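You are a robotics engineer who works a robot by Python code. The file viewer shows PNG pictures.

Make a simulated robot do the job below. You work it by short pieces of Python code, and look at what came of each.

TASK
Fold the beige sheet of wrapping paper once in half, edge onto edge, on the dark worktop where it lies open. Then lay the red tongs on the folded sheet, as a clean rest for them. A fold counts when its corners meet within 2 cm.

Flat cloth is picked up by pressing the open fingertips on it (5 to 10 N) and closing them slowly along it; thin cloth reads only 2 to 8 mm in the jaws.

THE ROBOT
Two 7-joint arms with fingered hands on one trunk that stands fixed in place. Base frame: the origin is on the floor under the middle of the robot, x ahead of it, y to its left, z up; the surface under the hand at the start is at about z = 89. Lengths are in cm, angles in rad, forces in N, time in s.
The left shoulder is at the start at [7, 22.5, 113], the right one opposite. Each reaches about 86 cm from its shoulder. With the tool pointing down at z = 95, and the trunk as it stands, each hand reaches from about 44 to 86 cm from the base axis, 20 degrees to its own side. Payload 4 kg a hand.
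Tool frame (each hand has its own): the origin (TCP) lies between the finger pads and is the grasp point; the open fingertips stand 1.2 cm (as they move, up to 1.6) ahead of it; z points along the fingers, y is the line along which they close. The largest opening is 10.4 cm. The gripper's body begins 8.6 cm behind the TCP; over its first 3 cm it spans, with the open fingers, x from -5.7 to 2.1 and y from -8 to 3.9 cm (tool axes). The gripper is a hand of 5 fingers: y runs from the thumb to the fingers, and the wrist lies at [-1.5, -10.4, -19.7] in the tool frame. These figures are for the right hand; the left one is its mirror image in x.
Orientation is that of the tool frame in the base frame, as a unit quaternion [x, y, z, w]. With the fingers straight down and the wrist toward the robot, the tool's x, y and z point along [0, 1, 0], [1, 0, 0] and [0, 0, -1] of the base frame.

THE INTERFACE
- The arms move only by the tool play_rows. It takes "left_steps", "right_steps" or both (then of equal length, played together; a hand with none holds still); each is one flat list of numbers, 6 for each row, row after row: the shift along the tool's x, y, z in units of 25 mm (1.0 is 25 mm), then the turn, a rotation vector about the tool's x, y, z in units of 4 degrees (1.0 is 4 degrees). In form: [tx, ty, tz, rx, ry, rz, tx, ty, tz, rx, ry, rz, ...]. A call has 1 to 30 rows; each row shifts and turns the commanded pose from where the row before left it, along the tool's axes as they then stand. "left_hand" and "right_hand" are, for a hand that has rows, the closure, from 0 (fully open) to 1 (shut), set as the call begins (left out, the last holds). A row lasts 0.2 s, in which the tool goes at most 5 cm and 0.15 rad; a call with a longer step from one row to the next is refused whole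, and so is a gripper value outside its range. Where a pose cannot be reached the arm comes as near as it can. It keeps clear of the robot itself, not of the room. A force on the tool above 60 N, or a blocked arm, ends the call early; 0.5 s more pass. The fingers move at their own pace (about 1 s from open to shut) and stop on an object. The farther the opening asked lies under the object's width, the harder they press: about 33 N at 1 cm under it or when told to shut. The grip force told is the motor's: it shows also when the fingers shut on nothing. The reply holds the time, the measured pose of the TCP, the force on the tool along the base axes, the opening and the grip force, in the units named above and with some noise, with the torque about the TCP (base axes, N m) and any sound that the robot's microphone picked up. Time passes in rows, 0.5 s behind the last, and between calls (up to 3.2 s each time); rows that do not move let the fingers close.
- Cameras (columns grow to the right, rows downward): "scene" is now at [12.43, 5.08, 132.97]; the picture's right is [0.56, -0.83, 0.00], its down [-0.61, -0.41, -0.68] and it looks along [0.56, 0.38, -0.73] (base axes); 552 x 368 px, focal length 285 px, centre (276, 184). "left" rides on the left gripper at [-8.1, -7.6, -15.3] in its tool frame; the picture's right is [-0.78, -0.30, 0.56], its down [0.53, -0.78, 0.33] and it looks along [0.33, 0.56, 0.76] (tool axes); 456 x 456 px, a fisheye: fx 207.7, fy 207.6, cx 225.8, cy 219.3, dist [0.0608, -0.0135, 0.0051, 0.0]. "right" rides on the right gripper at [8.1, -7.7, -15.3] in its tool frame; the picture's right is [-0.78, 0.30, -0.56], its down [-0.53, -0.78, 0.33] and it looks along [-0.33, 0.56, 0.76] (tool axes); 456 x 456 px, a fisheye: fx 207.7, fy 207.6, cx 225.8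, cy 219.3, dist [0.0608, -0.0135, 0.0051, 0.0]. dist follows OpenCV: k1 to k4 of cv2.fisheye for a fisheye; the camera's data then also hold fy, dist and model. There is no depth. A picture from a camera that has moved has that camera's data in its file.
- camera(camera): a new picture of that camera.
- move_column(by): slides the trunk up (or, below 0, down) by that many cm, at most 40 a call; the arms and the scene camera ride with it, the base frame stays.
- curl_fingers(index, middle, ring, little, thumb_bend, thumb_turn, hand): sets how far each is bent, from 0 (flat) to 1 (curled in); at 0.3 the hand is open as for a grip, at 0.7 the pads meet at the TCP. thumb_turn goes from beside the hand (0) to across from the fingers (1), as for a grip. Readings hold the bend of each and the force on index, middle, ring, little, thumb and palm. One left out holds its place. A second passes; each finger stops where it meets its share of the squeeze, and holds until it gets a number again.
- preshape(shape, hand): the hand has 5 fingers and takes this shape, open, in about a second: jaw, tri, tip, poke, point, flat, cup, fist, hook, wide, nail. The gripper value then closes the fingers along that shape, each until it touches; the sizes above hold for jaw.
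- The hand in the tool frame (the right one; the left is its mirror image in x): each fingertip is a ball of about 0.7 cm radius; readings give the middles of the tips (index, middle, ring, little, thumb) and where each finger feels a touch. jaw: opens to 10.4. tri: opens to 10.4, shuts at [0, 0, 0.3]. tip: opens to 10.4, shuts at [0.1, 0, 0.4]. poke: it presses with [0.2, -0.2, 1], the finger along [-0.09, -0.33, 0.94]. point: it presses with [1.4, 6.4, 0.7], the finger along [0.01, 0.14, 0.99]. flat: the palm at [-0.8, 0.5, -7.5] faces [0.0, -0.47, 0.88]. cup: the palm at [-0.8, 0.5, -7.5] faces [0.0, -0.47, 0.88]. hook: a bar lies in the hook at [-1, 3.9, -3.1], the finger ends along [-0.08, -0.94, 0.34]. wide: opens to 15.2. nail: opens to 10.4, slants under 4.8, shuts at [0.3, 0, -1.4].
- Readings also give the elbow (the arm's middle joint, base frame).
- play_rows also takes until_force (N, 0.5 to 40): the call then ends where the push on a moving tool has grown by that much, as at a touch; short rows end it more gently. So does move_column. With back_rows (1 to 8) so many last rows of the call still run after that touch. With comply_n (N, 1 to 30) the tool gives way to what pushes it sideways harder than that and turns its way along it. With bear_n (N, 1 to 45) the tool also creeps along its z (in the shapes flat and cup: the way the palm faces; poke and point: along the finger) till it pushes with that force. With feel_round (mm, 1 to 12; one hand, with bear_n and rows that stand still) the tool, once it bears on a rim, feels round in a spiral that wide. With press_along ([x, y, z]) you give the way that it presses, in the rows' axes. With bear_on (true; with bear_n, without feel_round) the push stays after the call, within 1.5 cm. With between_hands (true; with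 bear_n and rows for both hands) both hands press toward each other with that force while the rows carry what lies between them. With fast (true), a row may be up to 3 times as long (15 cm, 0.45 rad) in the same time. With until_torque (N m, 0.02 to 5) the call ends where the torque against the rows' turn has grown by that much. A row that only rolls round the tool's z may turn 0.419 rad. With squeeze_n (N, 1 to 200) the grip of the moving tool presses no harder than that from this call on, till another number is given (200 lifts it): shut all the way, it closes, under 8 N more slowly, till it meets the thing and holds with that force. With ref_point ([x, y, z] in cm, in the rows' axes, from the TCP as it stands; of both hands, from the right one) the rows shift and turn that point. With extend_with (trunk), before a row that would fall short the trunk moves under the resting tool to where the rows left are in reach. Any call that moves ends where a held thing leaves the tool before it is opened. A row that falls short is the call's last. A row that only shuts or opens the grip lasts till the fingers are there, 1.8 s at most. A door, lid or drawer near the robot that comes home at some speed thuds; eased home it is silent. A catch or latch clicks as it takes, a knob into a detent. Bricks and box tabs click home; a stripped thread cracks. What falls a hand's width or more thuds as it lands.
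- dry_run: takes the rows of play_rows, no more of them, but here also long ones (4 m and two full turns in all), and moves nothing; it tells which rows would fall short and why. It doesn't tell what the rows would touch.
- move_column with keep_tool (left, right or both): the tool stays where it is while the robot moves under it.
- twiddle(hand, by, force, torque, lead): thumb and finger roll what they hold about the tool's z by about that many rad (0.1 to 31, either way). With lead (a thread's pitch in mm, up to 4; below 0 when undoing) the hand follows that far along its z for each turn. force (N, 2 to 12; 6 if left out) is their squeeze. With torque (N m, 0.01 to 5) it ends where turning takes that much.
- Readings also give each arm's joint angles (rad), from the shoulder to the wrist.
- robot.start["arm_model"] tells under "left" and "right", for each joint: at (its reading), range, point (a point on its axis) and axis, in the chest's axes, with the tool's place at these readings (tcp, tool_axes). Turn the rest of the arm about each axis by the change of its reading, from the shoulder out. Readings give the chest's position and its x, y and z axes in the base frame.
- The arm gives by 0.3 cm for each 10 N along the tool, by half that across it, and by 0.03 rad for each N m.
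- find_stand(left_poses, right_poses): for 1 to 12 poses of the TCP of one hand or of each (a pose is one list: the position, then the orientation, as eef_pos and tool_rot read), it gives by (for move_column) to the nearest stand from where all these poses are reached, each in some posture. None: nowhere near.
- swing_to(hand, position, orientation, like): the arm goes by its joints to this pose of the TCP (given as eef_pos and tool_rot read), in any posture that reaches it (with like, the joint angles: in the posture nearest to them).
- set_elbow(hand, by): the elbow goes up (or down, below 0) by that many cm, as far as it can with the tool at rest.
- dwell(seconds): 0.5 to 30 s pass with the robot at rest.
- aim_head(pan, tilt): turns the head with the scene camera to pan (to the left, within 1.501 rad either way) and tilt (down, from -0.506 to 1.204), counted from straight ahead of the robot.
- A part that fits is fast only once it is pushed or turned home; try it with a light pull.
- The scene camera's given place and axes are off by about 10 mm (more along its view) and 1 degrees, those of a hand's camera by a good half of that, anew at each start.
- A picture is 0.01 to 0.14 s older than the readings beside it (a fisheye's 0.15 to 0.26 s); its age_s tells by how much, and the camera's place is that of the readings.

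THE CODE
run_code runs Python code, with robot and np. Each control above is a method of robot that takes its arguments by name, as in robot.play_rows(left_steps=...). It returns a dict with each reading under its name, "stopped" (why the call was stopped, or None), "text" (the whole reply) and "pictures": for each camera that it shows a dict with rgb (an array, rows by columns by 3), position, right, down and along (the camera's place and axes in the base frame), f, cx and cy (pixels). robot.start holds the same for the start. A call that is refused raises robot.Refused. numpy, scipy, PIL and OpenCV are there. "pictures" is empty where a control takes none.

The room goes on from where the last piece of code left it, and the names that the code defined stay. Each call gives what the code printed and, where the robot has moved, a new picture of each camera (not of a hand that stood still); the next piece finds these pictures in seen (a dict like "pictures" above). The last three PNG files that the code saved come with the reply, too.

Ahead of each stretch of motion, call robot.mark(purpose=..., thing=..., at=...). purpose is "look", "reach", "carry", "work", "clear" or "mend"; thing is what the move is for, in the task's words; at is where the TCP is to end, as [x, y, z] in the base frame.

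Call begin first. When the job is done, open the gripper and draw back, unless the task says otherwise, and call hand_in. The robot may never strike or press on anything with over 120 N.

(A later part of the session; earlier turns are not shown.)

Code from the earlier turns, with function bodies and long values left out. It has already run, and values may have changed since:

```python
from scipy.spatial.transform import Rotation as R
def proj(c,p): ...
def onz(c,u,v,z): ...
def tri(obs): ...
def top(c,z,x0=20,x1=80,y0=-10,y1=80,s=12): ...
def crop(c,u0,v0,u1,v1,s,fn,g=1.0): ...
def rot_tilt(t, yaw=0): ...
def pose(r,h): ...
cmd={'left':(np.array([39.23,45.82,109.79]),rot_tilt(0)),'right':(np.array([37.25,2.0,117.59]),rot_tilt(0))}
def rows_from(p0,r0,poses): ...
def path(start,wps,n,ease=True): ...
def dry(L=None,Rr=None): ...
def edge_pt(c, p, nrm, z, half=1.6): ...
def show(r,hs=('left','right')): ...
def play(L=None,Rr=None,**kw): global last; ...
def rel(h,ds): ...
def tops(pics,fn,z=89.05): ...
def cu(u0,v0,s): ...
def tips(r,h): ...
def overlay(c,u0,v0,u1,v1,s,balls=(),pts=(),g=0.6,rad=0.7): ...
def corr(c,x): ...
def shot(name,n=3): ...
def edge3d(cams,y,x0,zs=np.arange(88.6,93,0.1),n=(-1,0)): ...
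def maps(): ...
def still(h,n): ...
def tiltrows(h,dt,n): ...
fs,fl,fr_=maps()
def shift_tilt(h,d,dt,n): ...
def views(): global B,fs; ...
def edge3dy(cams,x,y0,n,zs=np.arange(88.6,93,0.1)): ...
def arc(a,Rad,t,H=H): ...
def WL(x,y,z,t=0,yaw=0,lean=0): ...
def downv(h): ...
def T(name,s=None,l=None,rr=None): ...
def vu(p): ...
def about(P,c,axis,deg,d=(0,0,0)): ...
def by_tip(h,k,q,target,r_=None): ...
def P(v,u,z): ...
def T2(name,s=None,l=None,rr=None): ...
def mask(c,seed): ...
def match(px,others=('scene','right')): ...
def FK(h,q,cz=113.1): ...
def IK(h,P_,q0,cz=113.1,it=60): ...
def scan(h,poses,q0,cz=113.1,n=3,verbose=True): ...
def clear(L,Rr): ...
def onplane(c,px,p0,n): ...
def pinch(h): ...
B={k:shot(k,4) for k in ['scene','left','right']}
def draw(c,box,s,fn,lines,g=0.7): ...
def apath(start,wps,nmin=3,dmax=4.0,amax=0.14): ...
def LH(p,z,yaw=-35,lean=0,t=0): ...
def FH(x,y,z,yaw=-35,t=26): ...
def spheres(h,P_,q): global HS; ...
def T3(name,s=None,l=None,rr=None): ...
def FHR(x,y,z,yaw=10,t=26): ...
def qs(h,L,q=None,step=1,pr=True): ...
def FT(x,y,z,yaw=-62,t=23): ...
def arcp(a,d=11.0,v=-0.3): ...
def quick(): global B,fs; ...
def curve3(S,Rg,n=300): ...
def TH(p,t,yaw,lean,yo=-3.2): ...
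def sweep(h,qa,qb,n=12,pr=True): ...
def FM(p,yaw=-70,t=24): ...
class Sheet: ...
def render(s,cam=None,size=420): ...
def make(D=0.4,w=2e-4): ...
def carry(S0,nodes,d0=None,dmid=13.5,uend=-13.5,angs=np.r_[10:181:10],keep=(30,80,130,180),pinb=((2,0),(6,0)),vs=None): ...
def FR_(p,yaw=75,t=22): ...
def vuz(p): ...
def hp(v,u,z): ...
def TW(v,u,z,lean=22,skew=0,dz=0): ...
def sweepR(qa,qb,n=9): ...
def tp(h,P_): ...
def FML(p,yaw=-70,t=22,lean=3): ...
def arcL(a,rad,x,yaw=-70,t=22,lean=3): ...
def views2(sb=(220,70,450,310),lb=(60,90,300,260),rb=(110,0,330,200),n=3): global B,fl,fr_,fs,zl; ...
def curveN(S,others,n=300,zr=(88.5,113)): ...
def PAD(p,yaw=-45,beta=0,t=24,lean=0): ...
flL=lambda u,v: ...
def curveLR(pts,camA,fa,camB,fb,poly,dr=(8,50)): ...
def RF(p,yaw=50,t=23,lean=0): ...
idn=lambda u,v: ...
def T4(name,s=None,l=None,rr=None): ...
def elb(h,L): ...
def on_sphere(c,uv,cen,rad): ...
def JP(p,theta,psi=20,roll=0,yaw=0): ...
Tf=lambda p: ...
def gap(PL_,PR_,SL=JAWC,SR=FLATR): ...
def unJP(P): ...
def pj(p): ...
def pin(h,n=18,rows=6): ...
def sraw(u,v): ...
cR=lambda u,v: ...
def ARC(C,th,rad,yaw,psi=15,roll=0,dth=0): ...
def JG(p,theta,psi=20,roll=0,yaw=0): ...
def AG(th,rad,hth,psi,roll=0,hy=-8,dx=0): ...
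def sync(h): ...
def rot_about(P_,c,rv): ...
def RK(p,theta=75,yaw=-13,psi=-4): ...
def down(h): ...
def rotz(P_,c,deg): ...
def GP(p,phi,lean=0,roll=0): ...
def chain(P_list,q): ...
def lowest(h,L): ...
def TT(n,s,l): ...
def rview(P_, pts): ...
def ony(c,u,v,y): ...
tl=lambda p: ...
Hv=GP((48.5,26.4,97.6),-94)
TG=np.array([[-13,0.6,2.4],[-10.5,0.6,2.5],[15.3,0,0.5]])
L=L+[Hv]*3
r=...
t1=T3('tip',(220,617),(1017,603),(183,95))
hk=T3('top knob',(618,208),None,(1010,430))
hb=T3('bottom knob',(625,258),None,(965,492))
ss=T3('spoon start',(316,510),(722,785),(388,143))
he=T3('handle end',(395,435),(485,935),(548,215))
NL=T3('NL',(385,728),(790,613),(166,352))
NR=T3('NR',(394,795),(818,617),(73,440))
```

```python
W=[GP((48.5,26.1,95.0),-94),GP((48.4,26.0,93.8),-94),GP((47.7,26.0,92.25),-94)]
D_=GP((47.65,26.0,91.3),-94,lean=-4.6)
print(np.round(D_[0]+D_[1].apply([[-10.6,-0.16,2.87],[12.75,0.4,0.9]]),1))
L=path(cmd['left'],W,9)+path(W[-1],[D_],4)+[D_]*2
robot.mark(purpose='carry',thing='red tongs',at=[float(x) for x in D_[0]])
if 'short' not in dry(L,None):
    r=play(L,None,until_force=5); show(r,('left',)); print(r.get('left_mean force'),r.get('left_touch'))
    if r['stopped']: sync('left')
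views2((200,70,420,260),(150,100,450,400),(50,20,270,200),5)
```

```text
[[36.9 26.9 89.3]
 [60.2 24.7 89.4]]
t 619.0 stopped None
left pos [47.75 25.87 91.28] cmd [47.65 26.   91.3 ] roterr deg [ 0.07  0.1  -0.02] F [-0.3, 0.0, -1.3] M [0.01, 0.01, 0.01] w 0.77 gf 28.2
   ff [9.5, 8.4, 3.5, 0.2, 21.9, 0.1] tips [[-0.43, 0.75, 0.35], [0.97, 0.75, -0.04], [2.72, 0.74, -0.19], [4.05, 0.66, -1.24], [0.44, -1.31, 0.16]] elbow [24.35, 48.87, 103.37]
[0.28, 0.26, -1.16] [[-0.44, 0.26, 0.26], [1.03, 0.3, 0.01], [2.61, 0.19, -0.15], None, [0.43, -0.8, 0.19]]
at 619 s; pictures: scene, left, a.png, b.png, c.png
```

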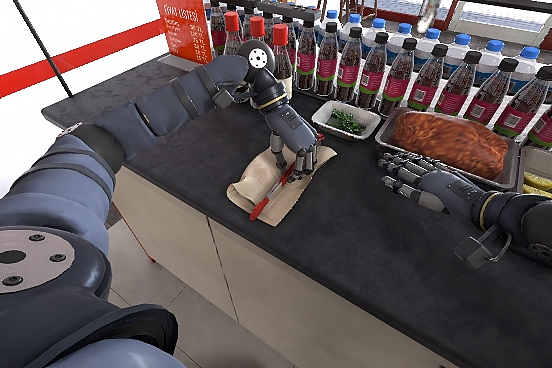

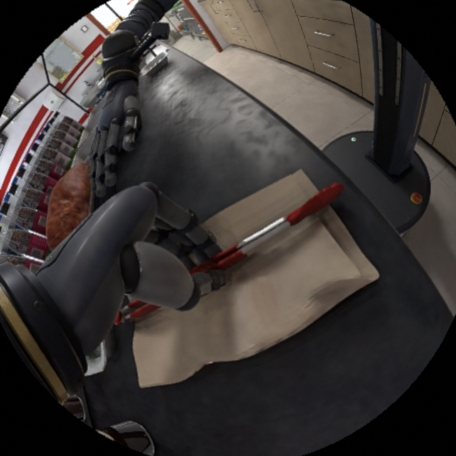

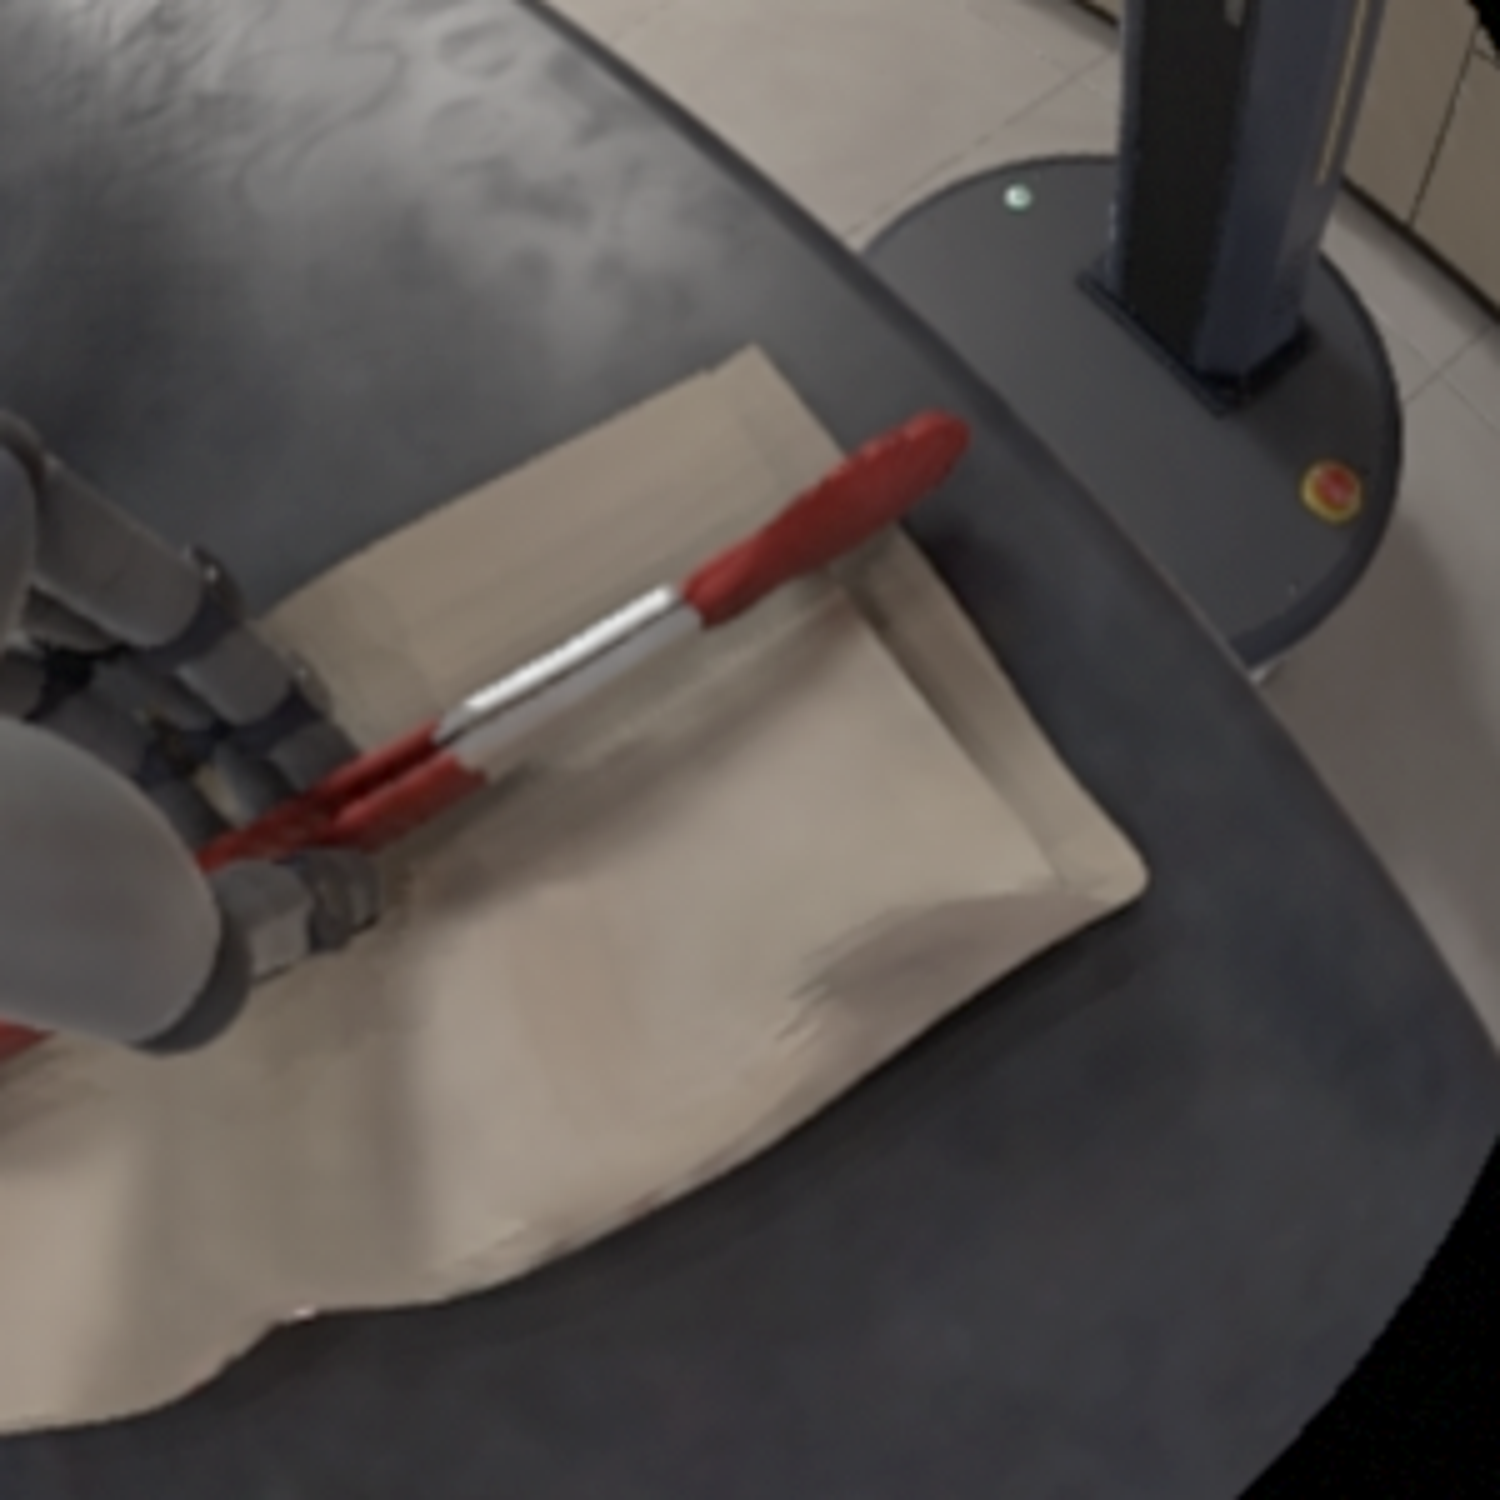

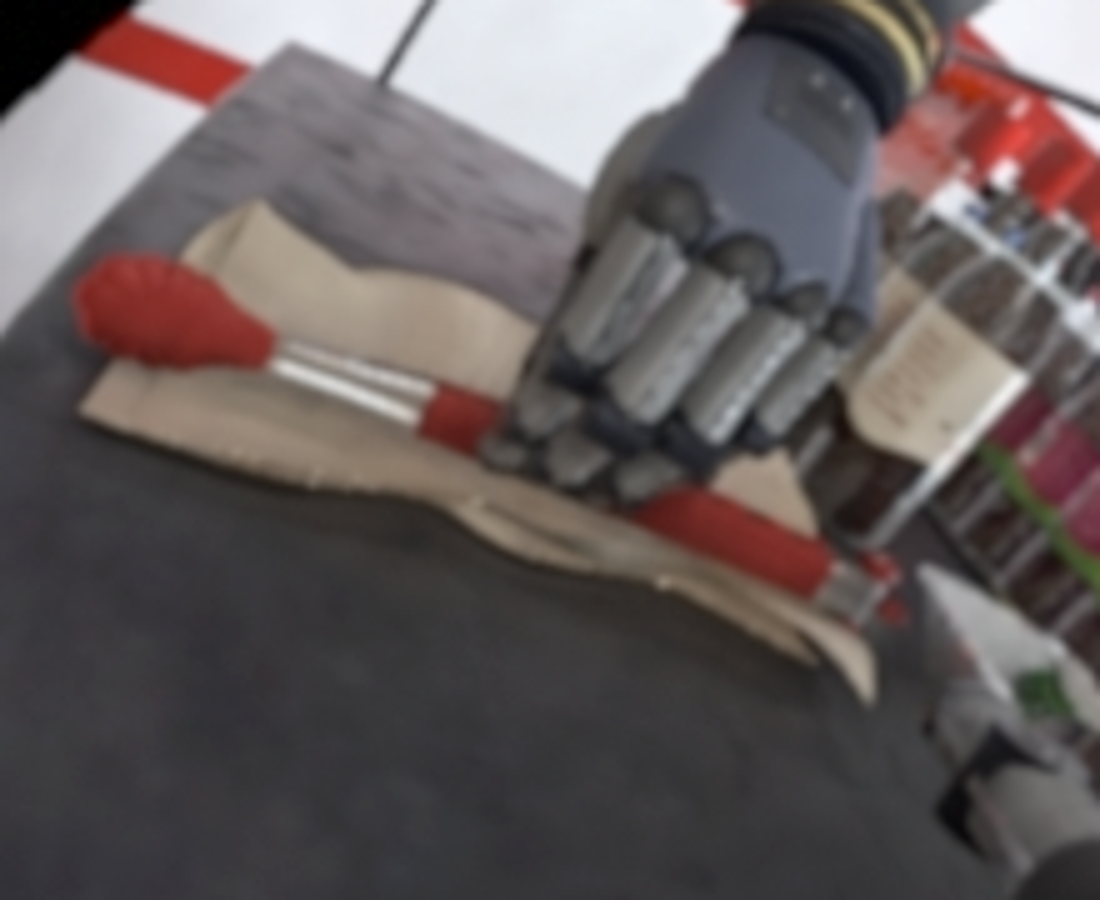

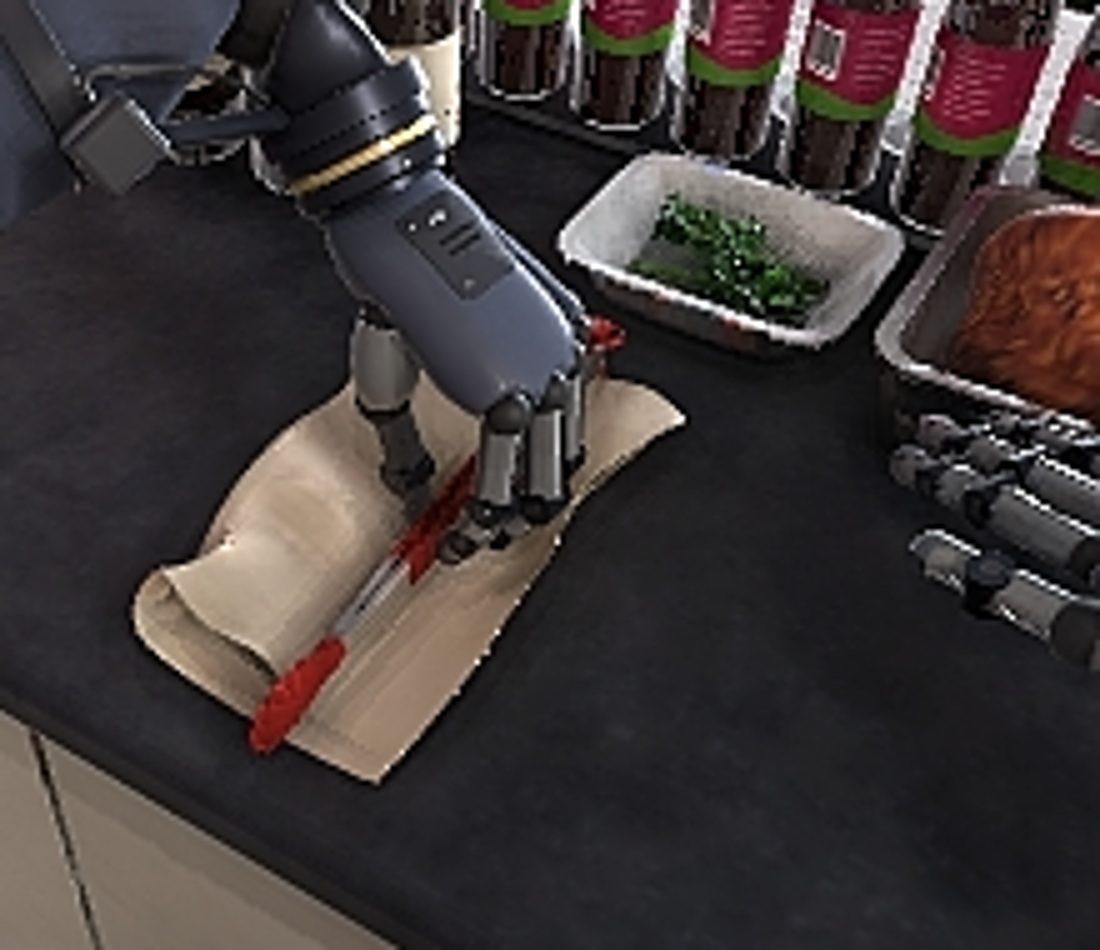

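```python
Pg=pose(r,'left')
NR=T3('NR',(377,783),(756,343),(79,410)); NL=T3('NL',(392,760),(709,368),None); print(NL-NR,np.linalg.norm(NL-NR),pj(NL))
FL=T3('FL',(686,420),None,(873,707))
for z in (89.2,89.6,90,90.5,91): 
    p=onz(B['right'],*fr_(817,665),z); print('FR',np.round(p,1),pj(p)[0],round(np.linalg.norm(p-NR),1),np.round(FL-p,1),round(np.linalg.norm(FL-p),1))
t1=T3('tip',(260,752),(968,420),(74,292)); hk=T3('top knob',(598,328),None,(880,565)); print(tl(t1),tl(hk))
T3('near fold',(163,568),(1068,890),(260,198)); T3('far fold',None,((138-150)*5,(388-100)*5),(782,447))
c=shot('right',10); crop(c,170,115,240,175,15,'a.png',0.8); c=shot('scene',10); crop(c,305,130,350,175,20,'b.png',0.9)
```

```text
NR [36.5 21.8 89.5] err 0.4
NL [37.6 21.8 89.7] err 0.4
[1.09 0.02 0.18] 1.1068553798059395 [[393, 760], [711, 368], [126, 417]]
FL [60.7 20.8 90.1] err 0.5
FR [60.4 23.9 89.2] [620, 414] 23.9 [ 0.3 -3.1  0.9] 3.3
FR [59.7 23.1 89.6] [631, 421] 23.2 [ 1.  -2.3  0.5] 2.6
FR [59.  22.3 90. ] [642, 429] 22.5 [ 1.7 -1.5  0.1] 2.2
FR [58.2 21.2 90.5] [656, 440] 21.7 [ 2.5 -0.4 -0.4] 2.5
FR [57.4 20.2 91. ] [671, 450] 21.0 [ 3.3  0.6 -0.9] 3.5
tip [34.9 26.1 90.4] err 1.1
top knob [61.1 25.9 92.9] err 0.1
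[-12.71   0.71   1.97] [13.18 -1.   -2.66]
near fold [38.5 33.3 92.6] err 0.6
far fold [59.9 34.3 92.6] err 1.2
at 619 s; pictures: a.png, b.png
```

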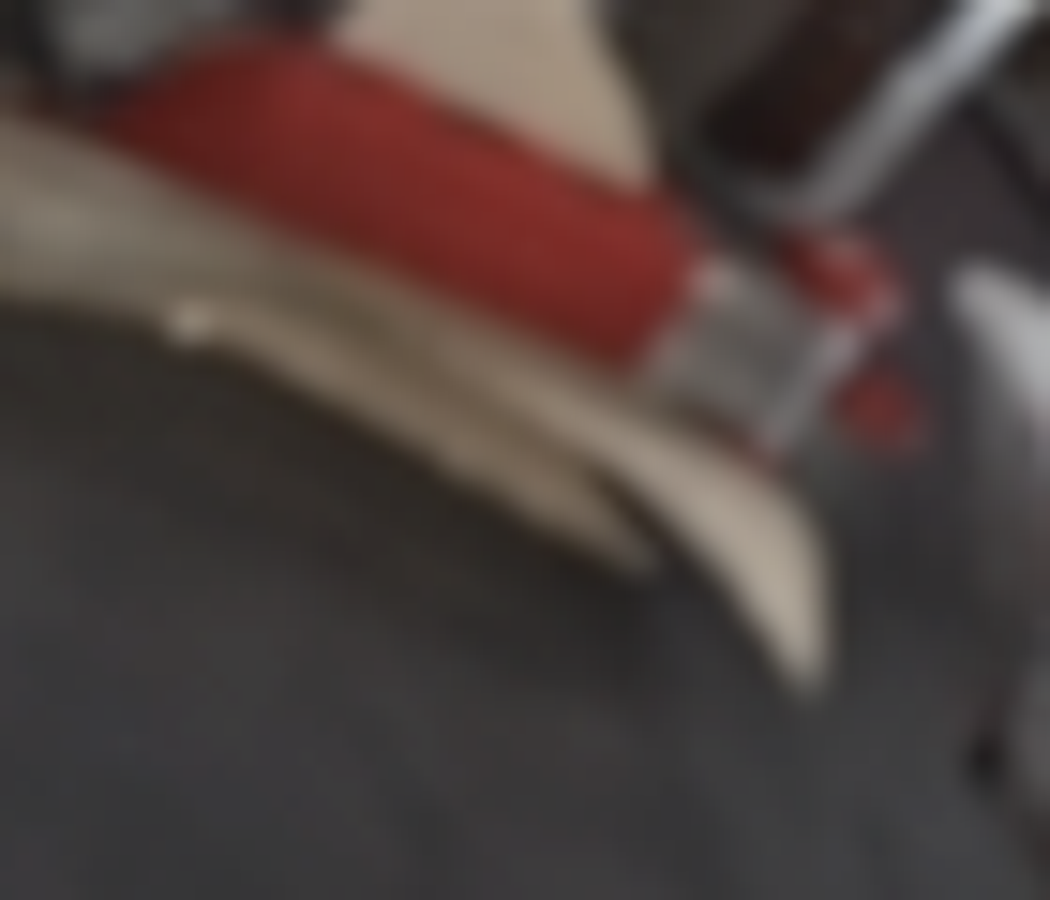

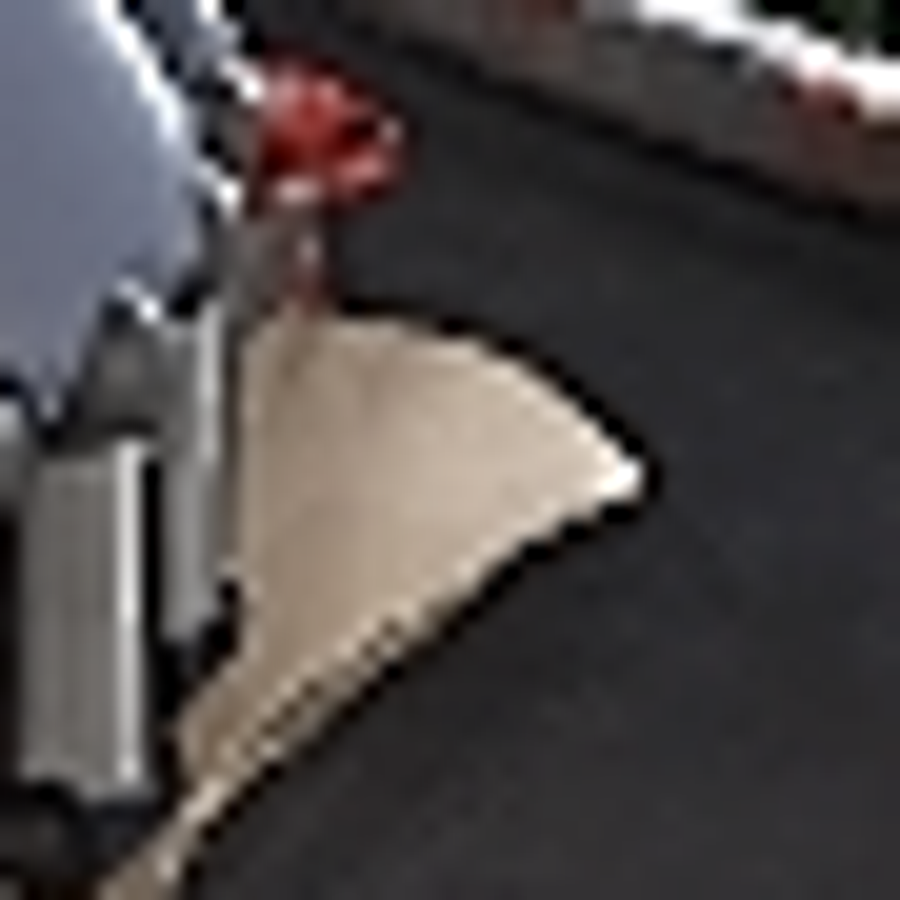

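```python
views2((260,120,360,230),(150,100,450,400),(50,80,250,180),10)
c=B['scene']; crop(c,265,130,345,230,11,'c.png',0.9); g11=cu(265,130,11)
crop(B['right'],55,85,245,175,8,'b.png',0.9); g8=cu(55,85,8)
crop(B['left'],180,150,330,250,8,'a.png',0.9)
```

```text
at 619 s; pictures: c.png, b.png, a.png
```

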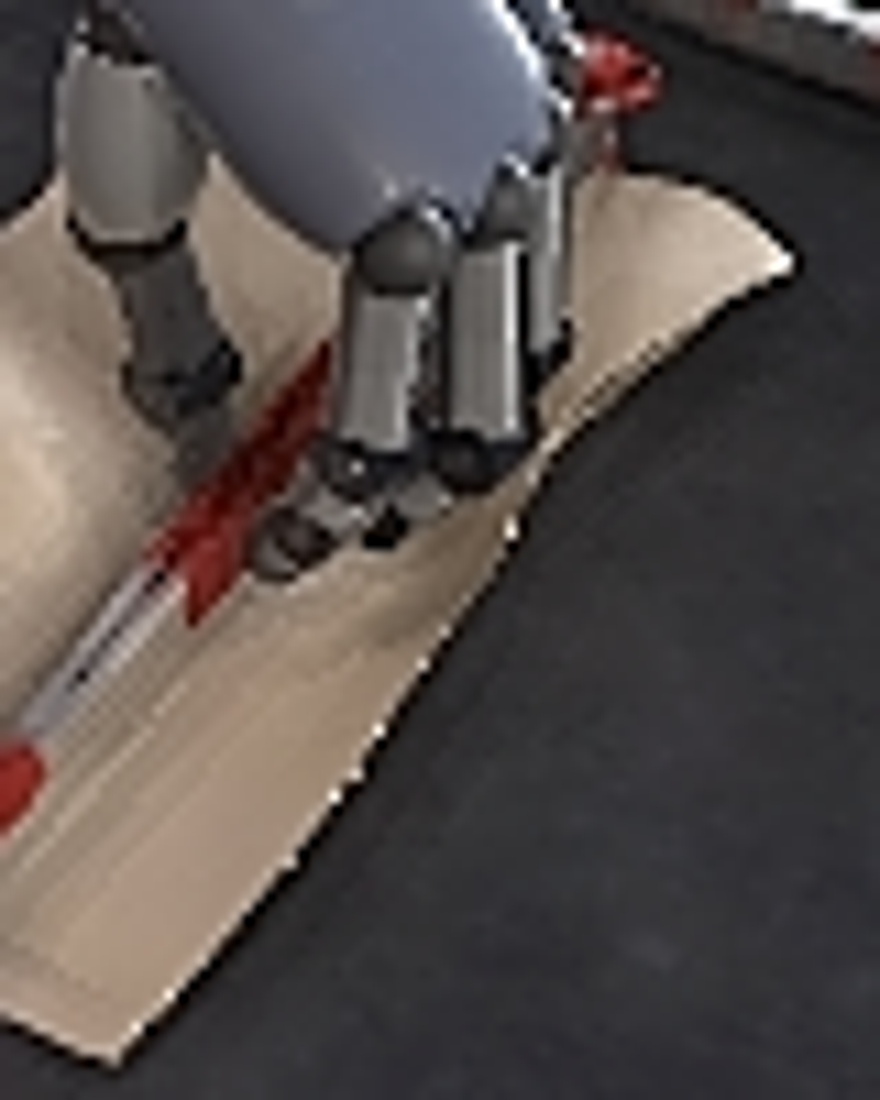

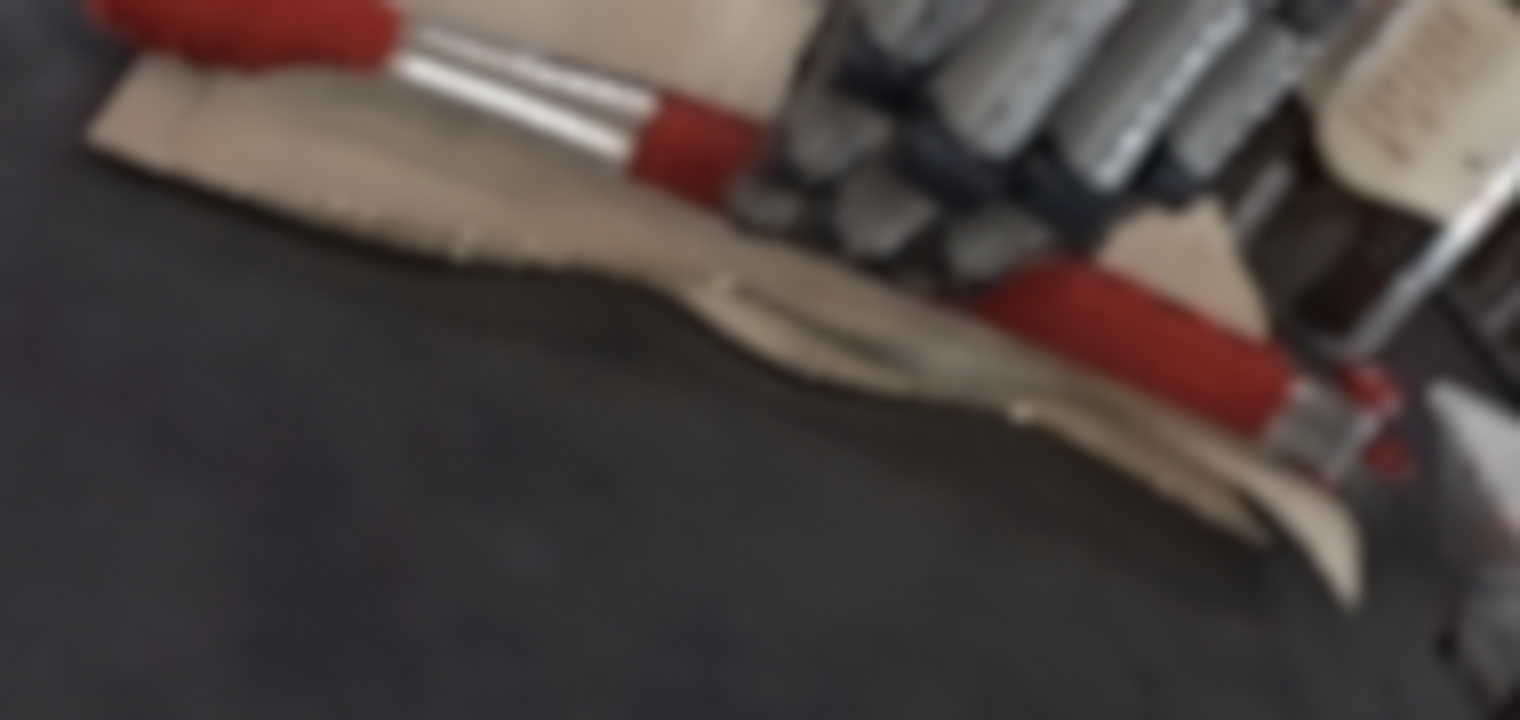

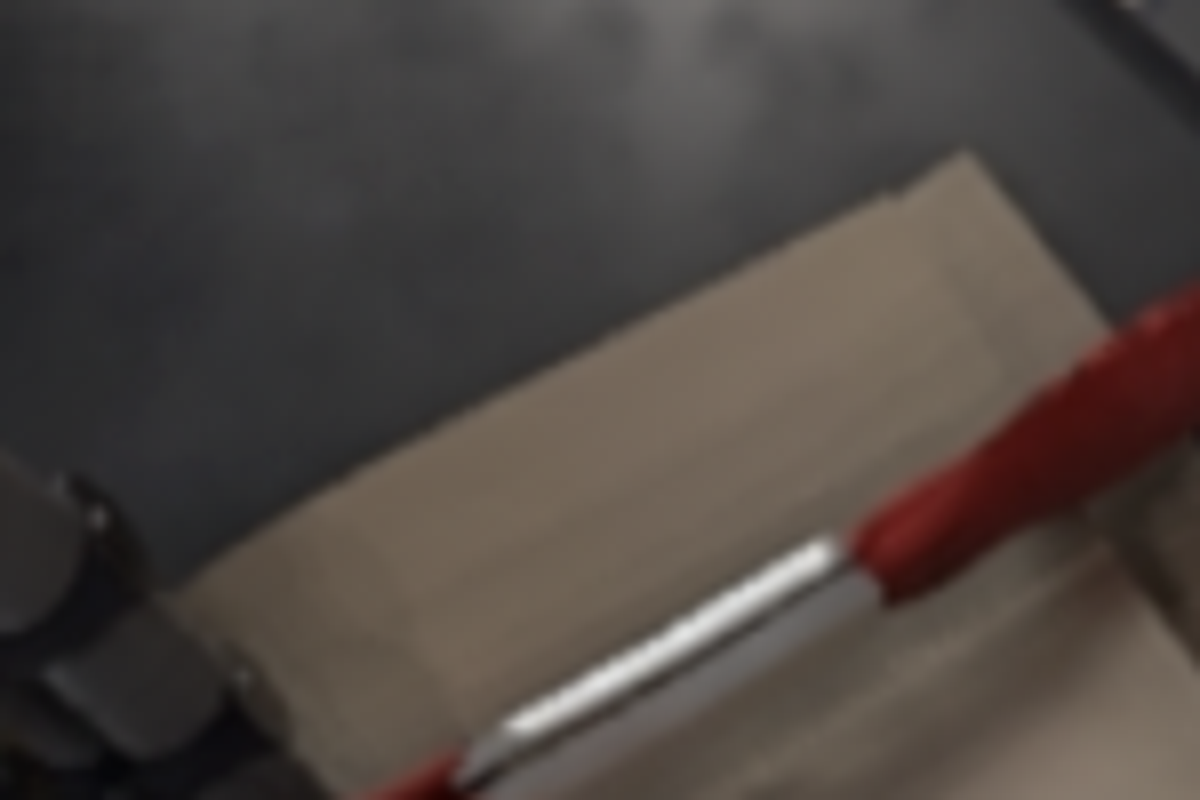

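```python
fs=g11
base_r=[(85,142),(200,182),(330,226),(460,262),(560,272),(640,284),(700,315),(780,368),(860,392),(940,402),(1020,418),(1100,455),(1180,500),(1275,545)]
E_=curveN([(120,1066),(200,972),(297,865),(362,775),(430,668),(490,585),(545,480),(600,415),(660,358),(705,322)],[(B['right'],g8,base_r)],zr=(88.5,95))
print('len',np.linalg.norm(np.diff(E_,axis=0),axis=1).cumsum().round(1))
FL,e=tri([(B['scene'],*g11(795,268)),(B['right'],*g8(1352,610))]); print('FL',FL,e)
for z in (89.2,89.6,90,90.3,90.6): 
    p=onz(B['right'],*g8(1275,545),z); print('FR',np.round(p,1),np.round((proj(B['scene'],p)-np.array(g11(0,0)))*11),np.round(FL-p,1),round(np.linalg.norm(FL-p),1))
```

```text
(120, 1066) [36.6 21.7 89.4] [0.2]
(200, 972) [38.9 21.7 89.4] [0.2]
(297, 865) [41.7 21.4 89.6] [0.2]
(362, 775) [43.8 21.3 90.1] [0.2]
(430, 668) [46.7 21.6 90.1] [0.1]
(490, 585) [49.4 21.8 89.8] [0.2]
(545, 480) [52.  22.1 90.2] [0.2]
(600, 415) [54.1 22.  90.4] [0.1]
(660, 358) [56.3 21.8 90.3] [0.2]
(705, 322) [57.6 21.4 90.5] [0.2]
len [ 2.4  5.2  7.3 10.2 12.9 15.6 17.7 19.9 21.2]
FL [60.54 20.72 90.16] [array([ 0.2, -0.2]), array([-0.4, -0. ])]
FR [60.6 24.  89.2] [651. 242.] [-0.1 -3.3  1. ] 3.5
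FR [60.  23.2 89.6] [674. 259.] [ 0.6 -2.5  0.6] 2.6
FR [59.3 22.4 90. ] [698. 276.] [ 1.2 -1.7  0.2] 2.1
FR [58.8 21.8 90.3] [716. 290.] [ 1.7 -1.  -0.1] 2.0
FR [58.3 21.1 90.6] [735. 303.] [ 2.2 -0.4 -0.4] 2.3
at 619 s; pictures: none, as the robot has not moved
```

```python
S=cmd['left']; piv=S[0]+S[1].apply([-10.3,0.6,3.3]); print(piv)
def pitch(P_,piv,deg):
    q=R.from_rotvec(np.radians(deg)*P_[1].apply([0,-1,0])); return (piv+q.apply(P_[0]-piv),q*P_[1])
E=pitch(S,piv,2.3); E2=(E[0]+[0,0,-0.2],E[1]); print(E[0])
L=path(S,[E],4)+[E2]*3
robot.mark(purpose='carry',thing='red tongs',at=[float(x) for x in E2[0]])
r=play(L,None,until_force=5); show(r,('left',)); print(r.get('left_mean force'),r.get('left_touch'))
if r['stopped']: sync('left')
def far_views(n=10,lb=(180,150,380,330)):
    global B,g11,g8,g6
    B={k:shot(k,n) for k in ['scene','left','right']}
    crop(B['left'],*lb,6,'a.png',0.9); g6=cu(lb[0],lb[1],6)
    crop(B['right'],55,70,245,175,8,'b.png',0.9); g8=cu(55,70,8)
    crop(B['scene'],255,125,350,235,10,'c.png',0.9); g11=cu(255,125,10)
far_views()
```

```text
[37.1  26.14 88.84]
[47.74 25.99 90.88]
t 620.8 stopped None
left pos [47.78 25.88 90.85] cmd [47.74 25.99 90.68] roterr deg [ 0.32 -0.26 -0.04] F [0.1, -0.1, 1.6] M [0.02, 0.0, -0.04] w 0.71 gf 28.1
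   ff [11.7, 7.2, 3.9, 0.0, 22.7, 0.0] tips [[-0.58, 0.77, 0.3], [0.99, 0.75, 0.1], [2.76, 0.57, -0.14], [4.16, 0.59, -1.28], [0.07, -1.3, 0.22]] elbow [24.77, 48.14, 103.11]
[-0.42, 0.01, 2.4] [[-0.61, 0.42, 0.26], [0.85, 0.36, 0.08], [2.69, 0.12, -0.25], None, [0.24, -0.82, 0.23]]
at 621 s; pictures: scene, left, a.png, b.png, c.png
```

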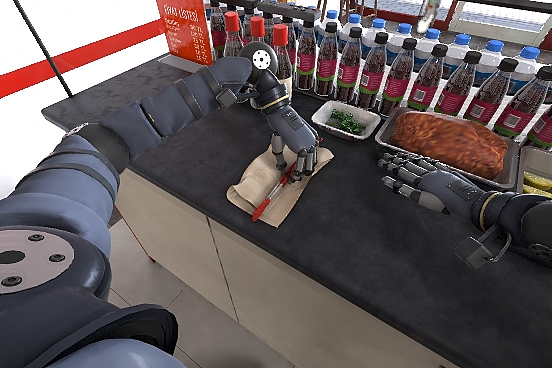

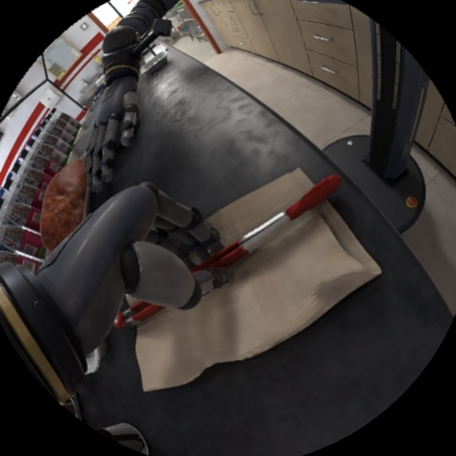

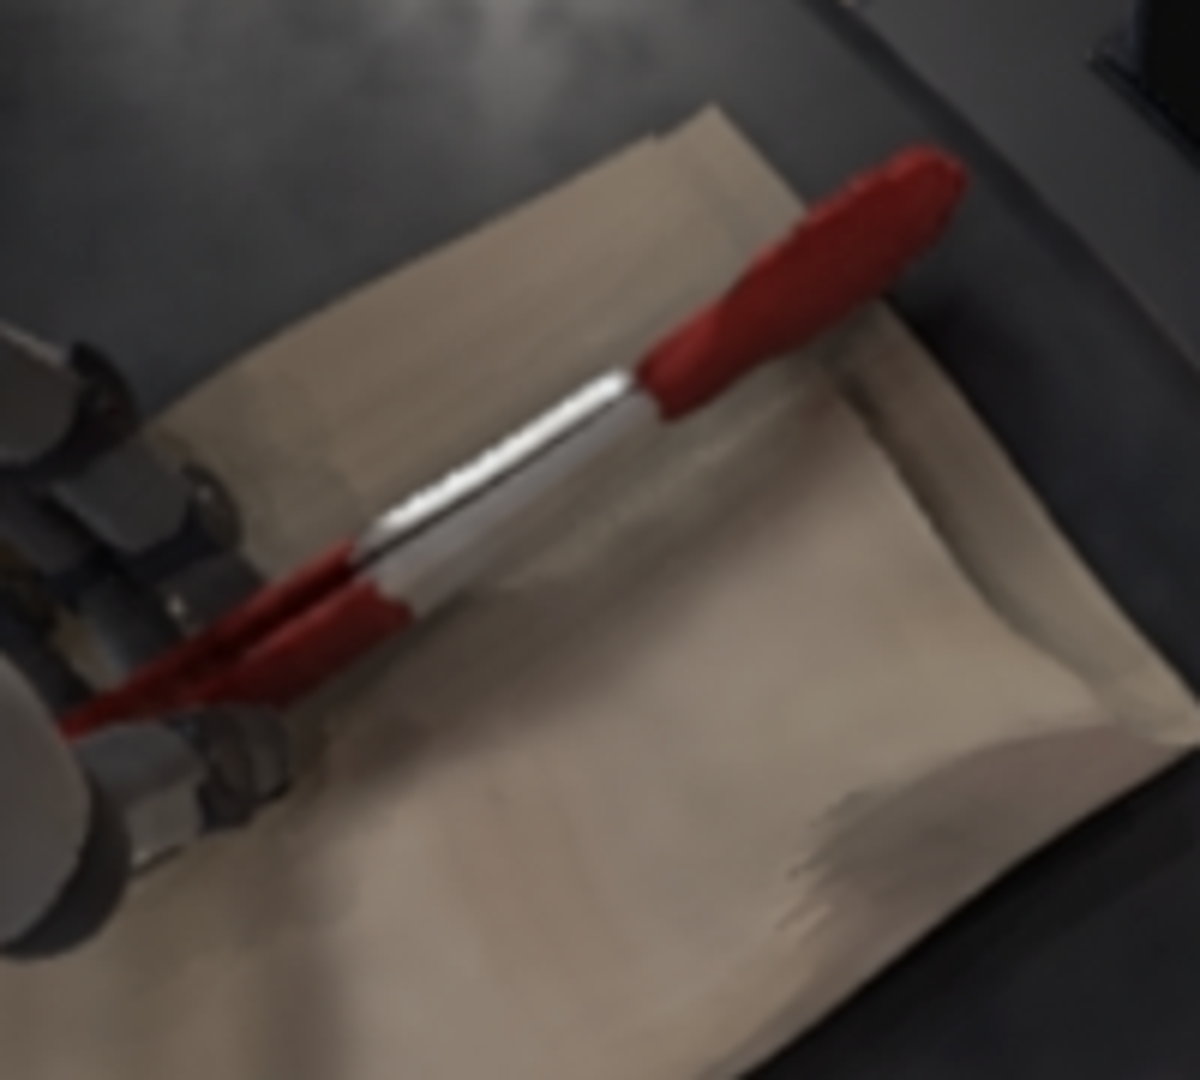

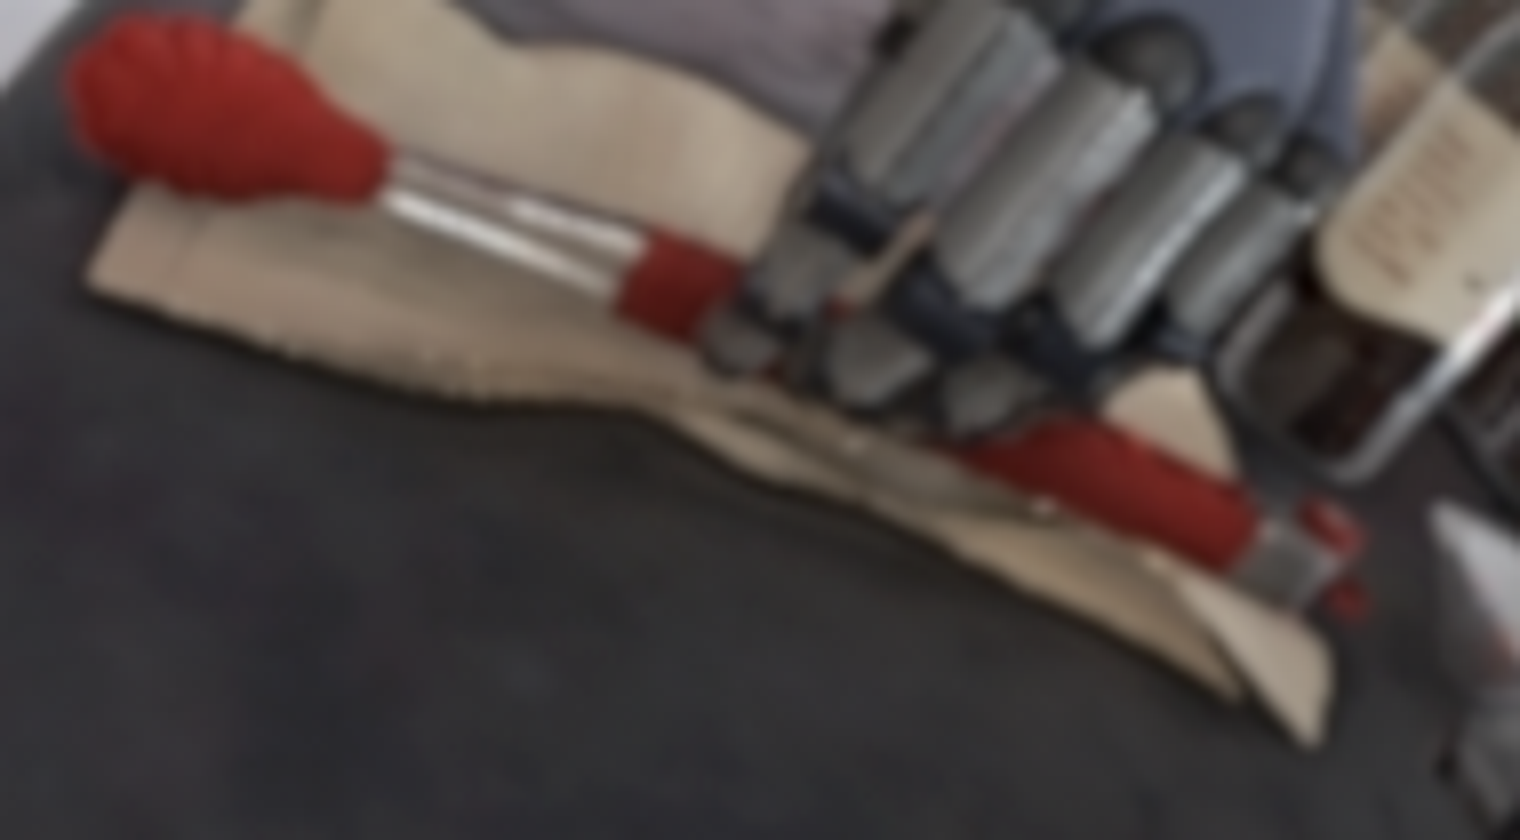

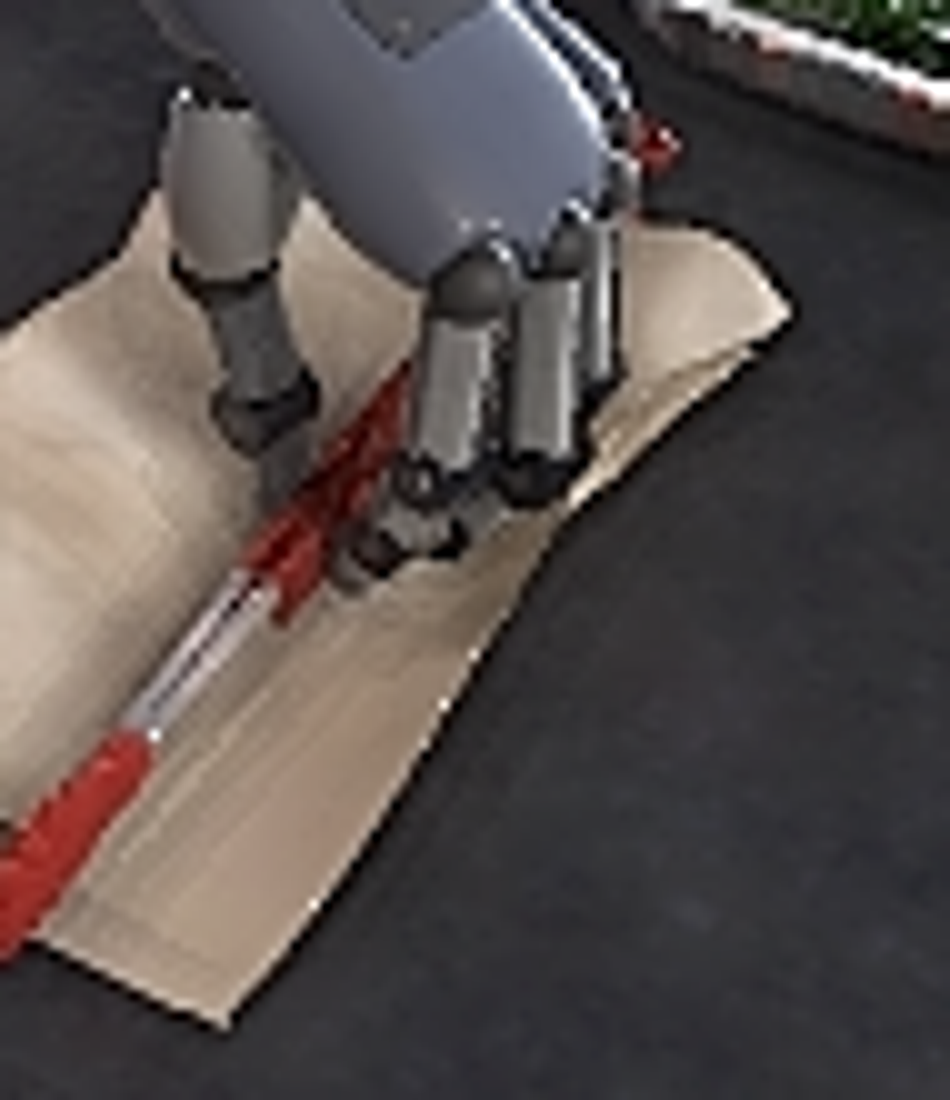

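```python
def TC(n,s=None,l=None,rr=None):
    o=[]
    if s: o.append((B['scene'],*g11(*s)))
    if l: o.append((B['left'],*g6(*l)))
    if rr: o.append((B['right'],*g8(*rr)))
    p,e=tri(o); print(n,np.round(p,2),'err',np.round(np.abs(e).max(),1)); return p
FL=TC('FL',(795,315),None,(1314,750)); FR=TC('FR',(760,350),None,(1245,705)); print(np.round(FL-FR,2),np.linalg.norm(FL-FR))
NR=TC('NR',(228,1030),(713,100),(85,285)); NL=TC('NL',(258,985),(652,132),(158,302)); print(np.round(NL-NR,2),np.linalg.norm(NL-NR))
print(np.linalg.norm(FR-NR),np.linalg.norm(FL-NL))
TC('top knob',(645,135),None,(1335,520)); TC('ring',(670,150),None,(1352,598))
c=shot('scene',12); crop(c,312,138,342,168,32,'a.png',1.0); c=shot('right',12); crop(c,190,125,235,170,22,'b.png',0.9)
```

```text
FL [60.71 21.35 89.06] err 0.2
FR [58.6  21.34 89.45] err 0.4
[ 2.11  0.   -0.39] 2.1450247717061997
NR [36.61 21.41 89.28] err 0.4
NL [37.73 21.4  89.39] err 0.3
[ 1.13 -0.01  0.11] 1.131173919040194
21.99548242791877 22.980533238023025
top knob [60.7  25.76 92.29] err 0.7
ring [62.45 25.77 90.77] err 0.2
at 621 s; pictures: a.png, b.png
```

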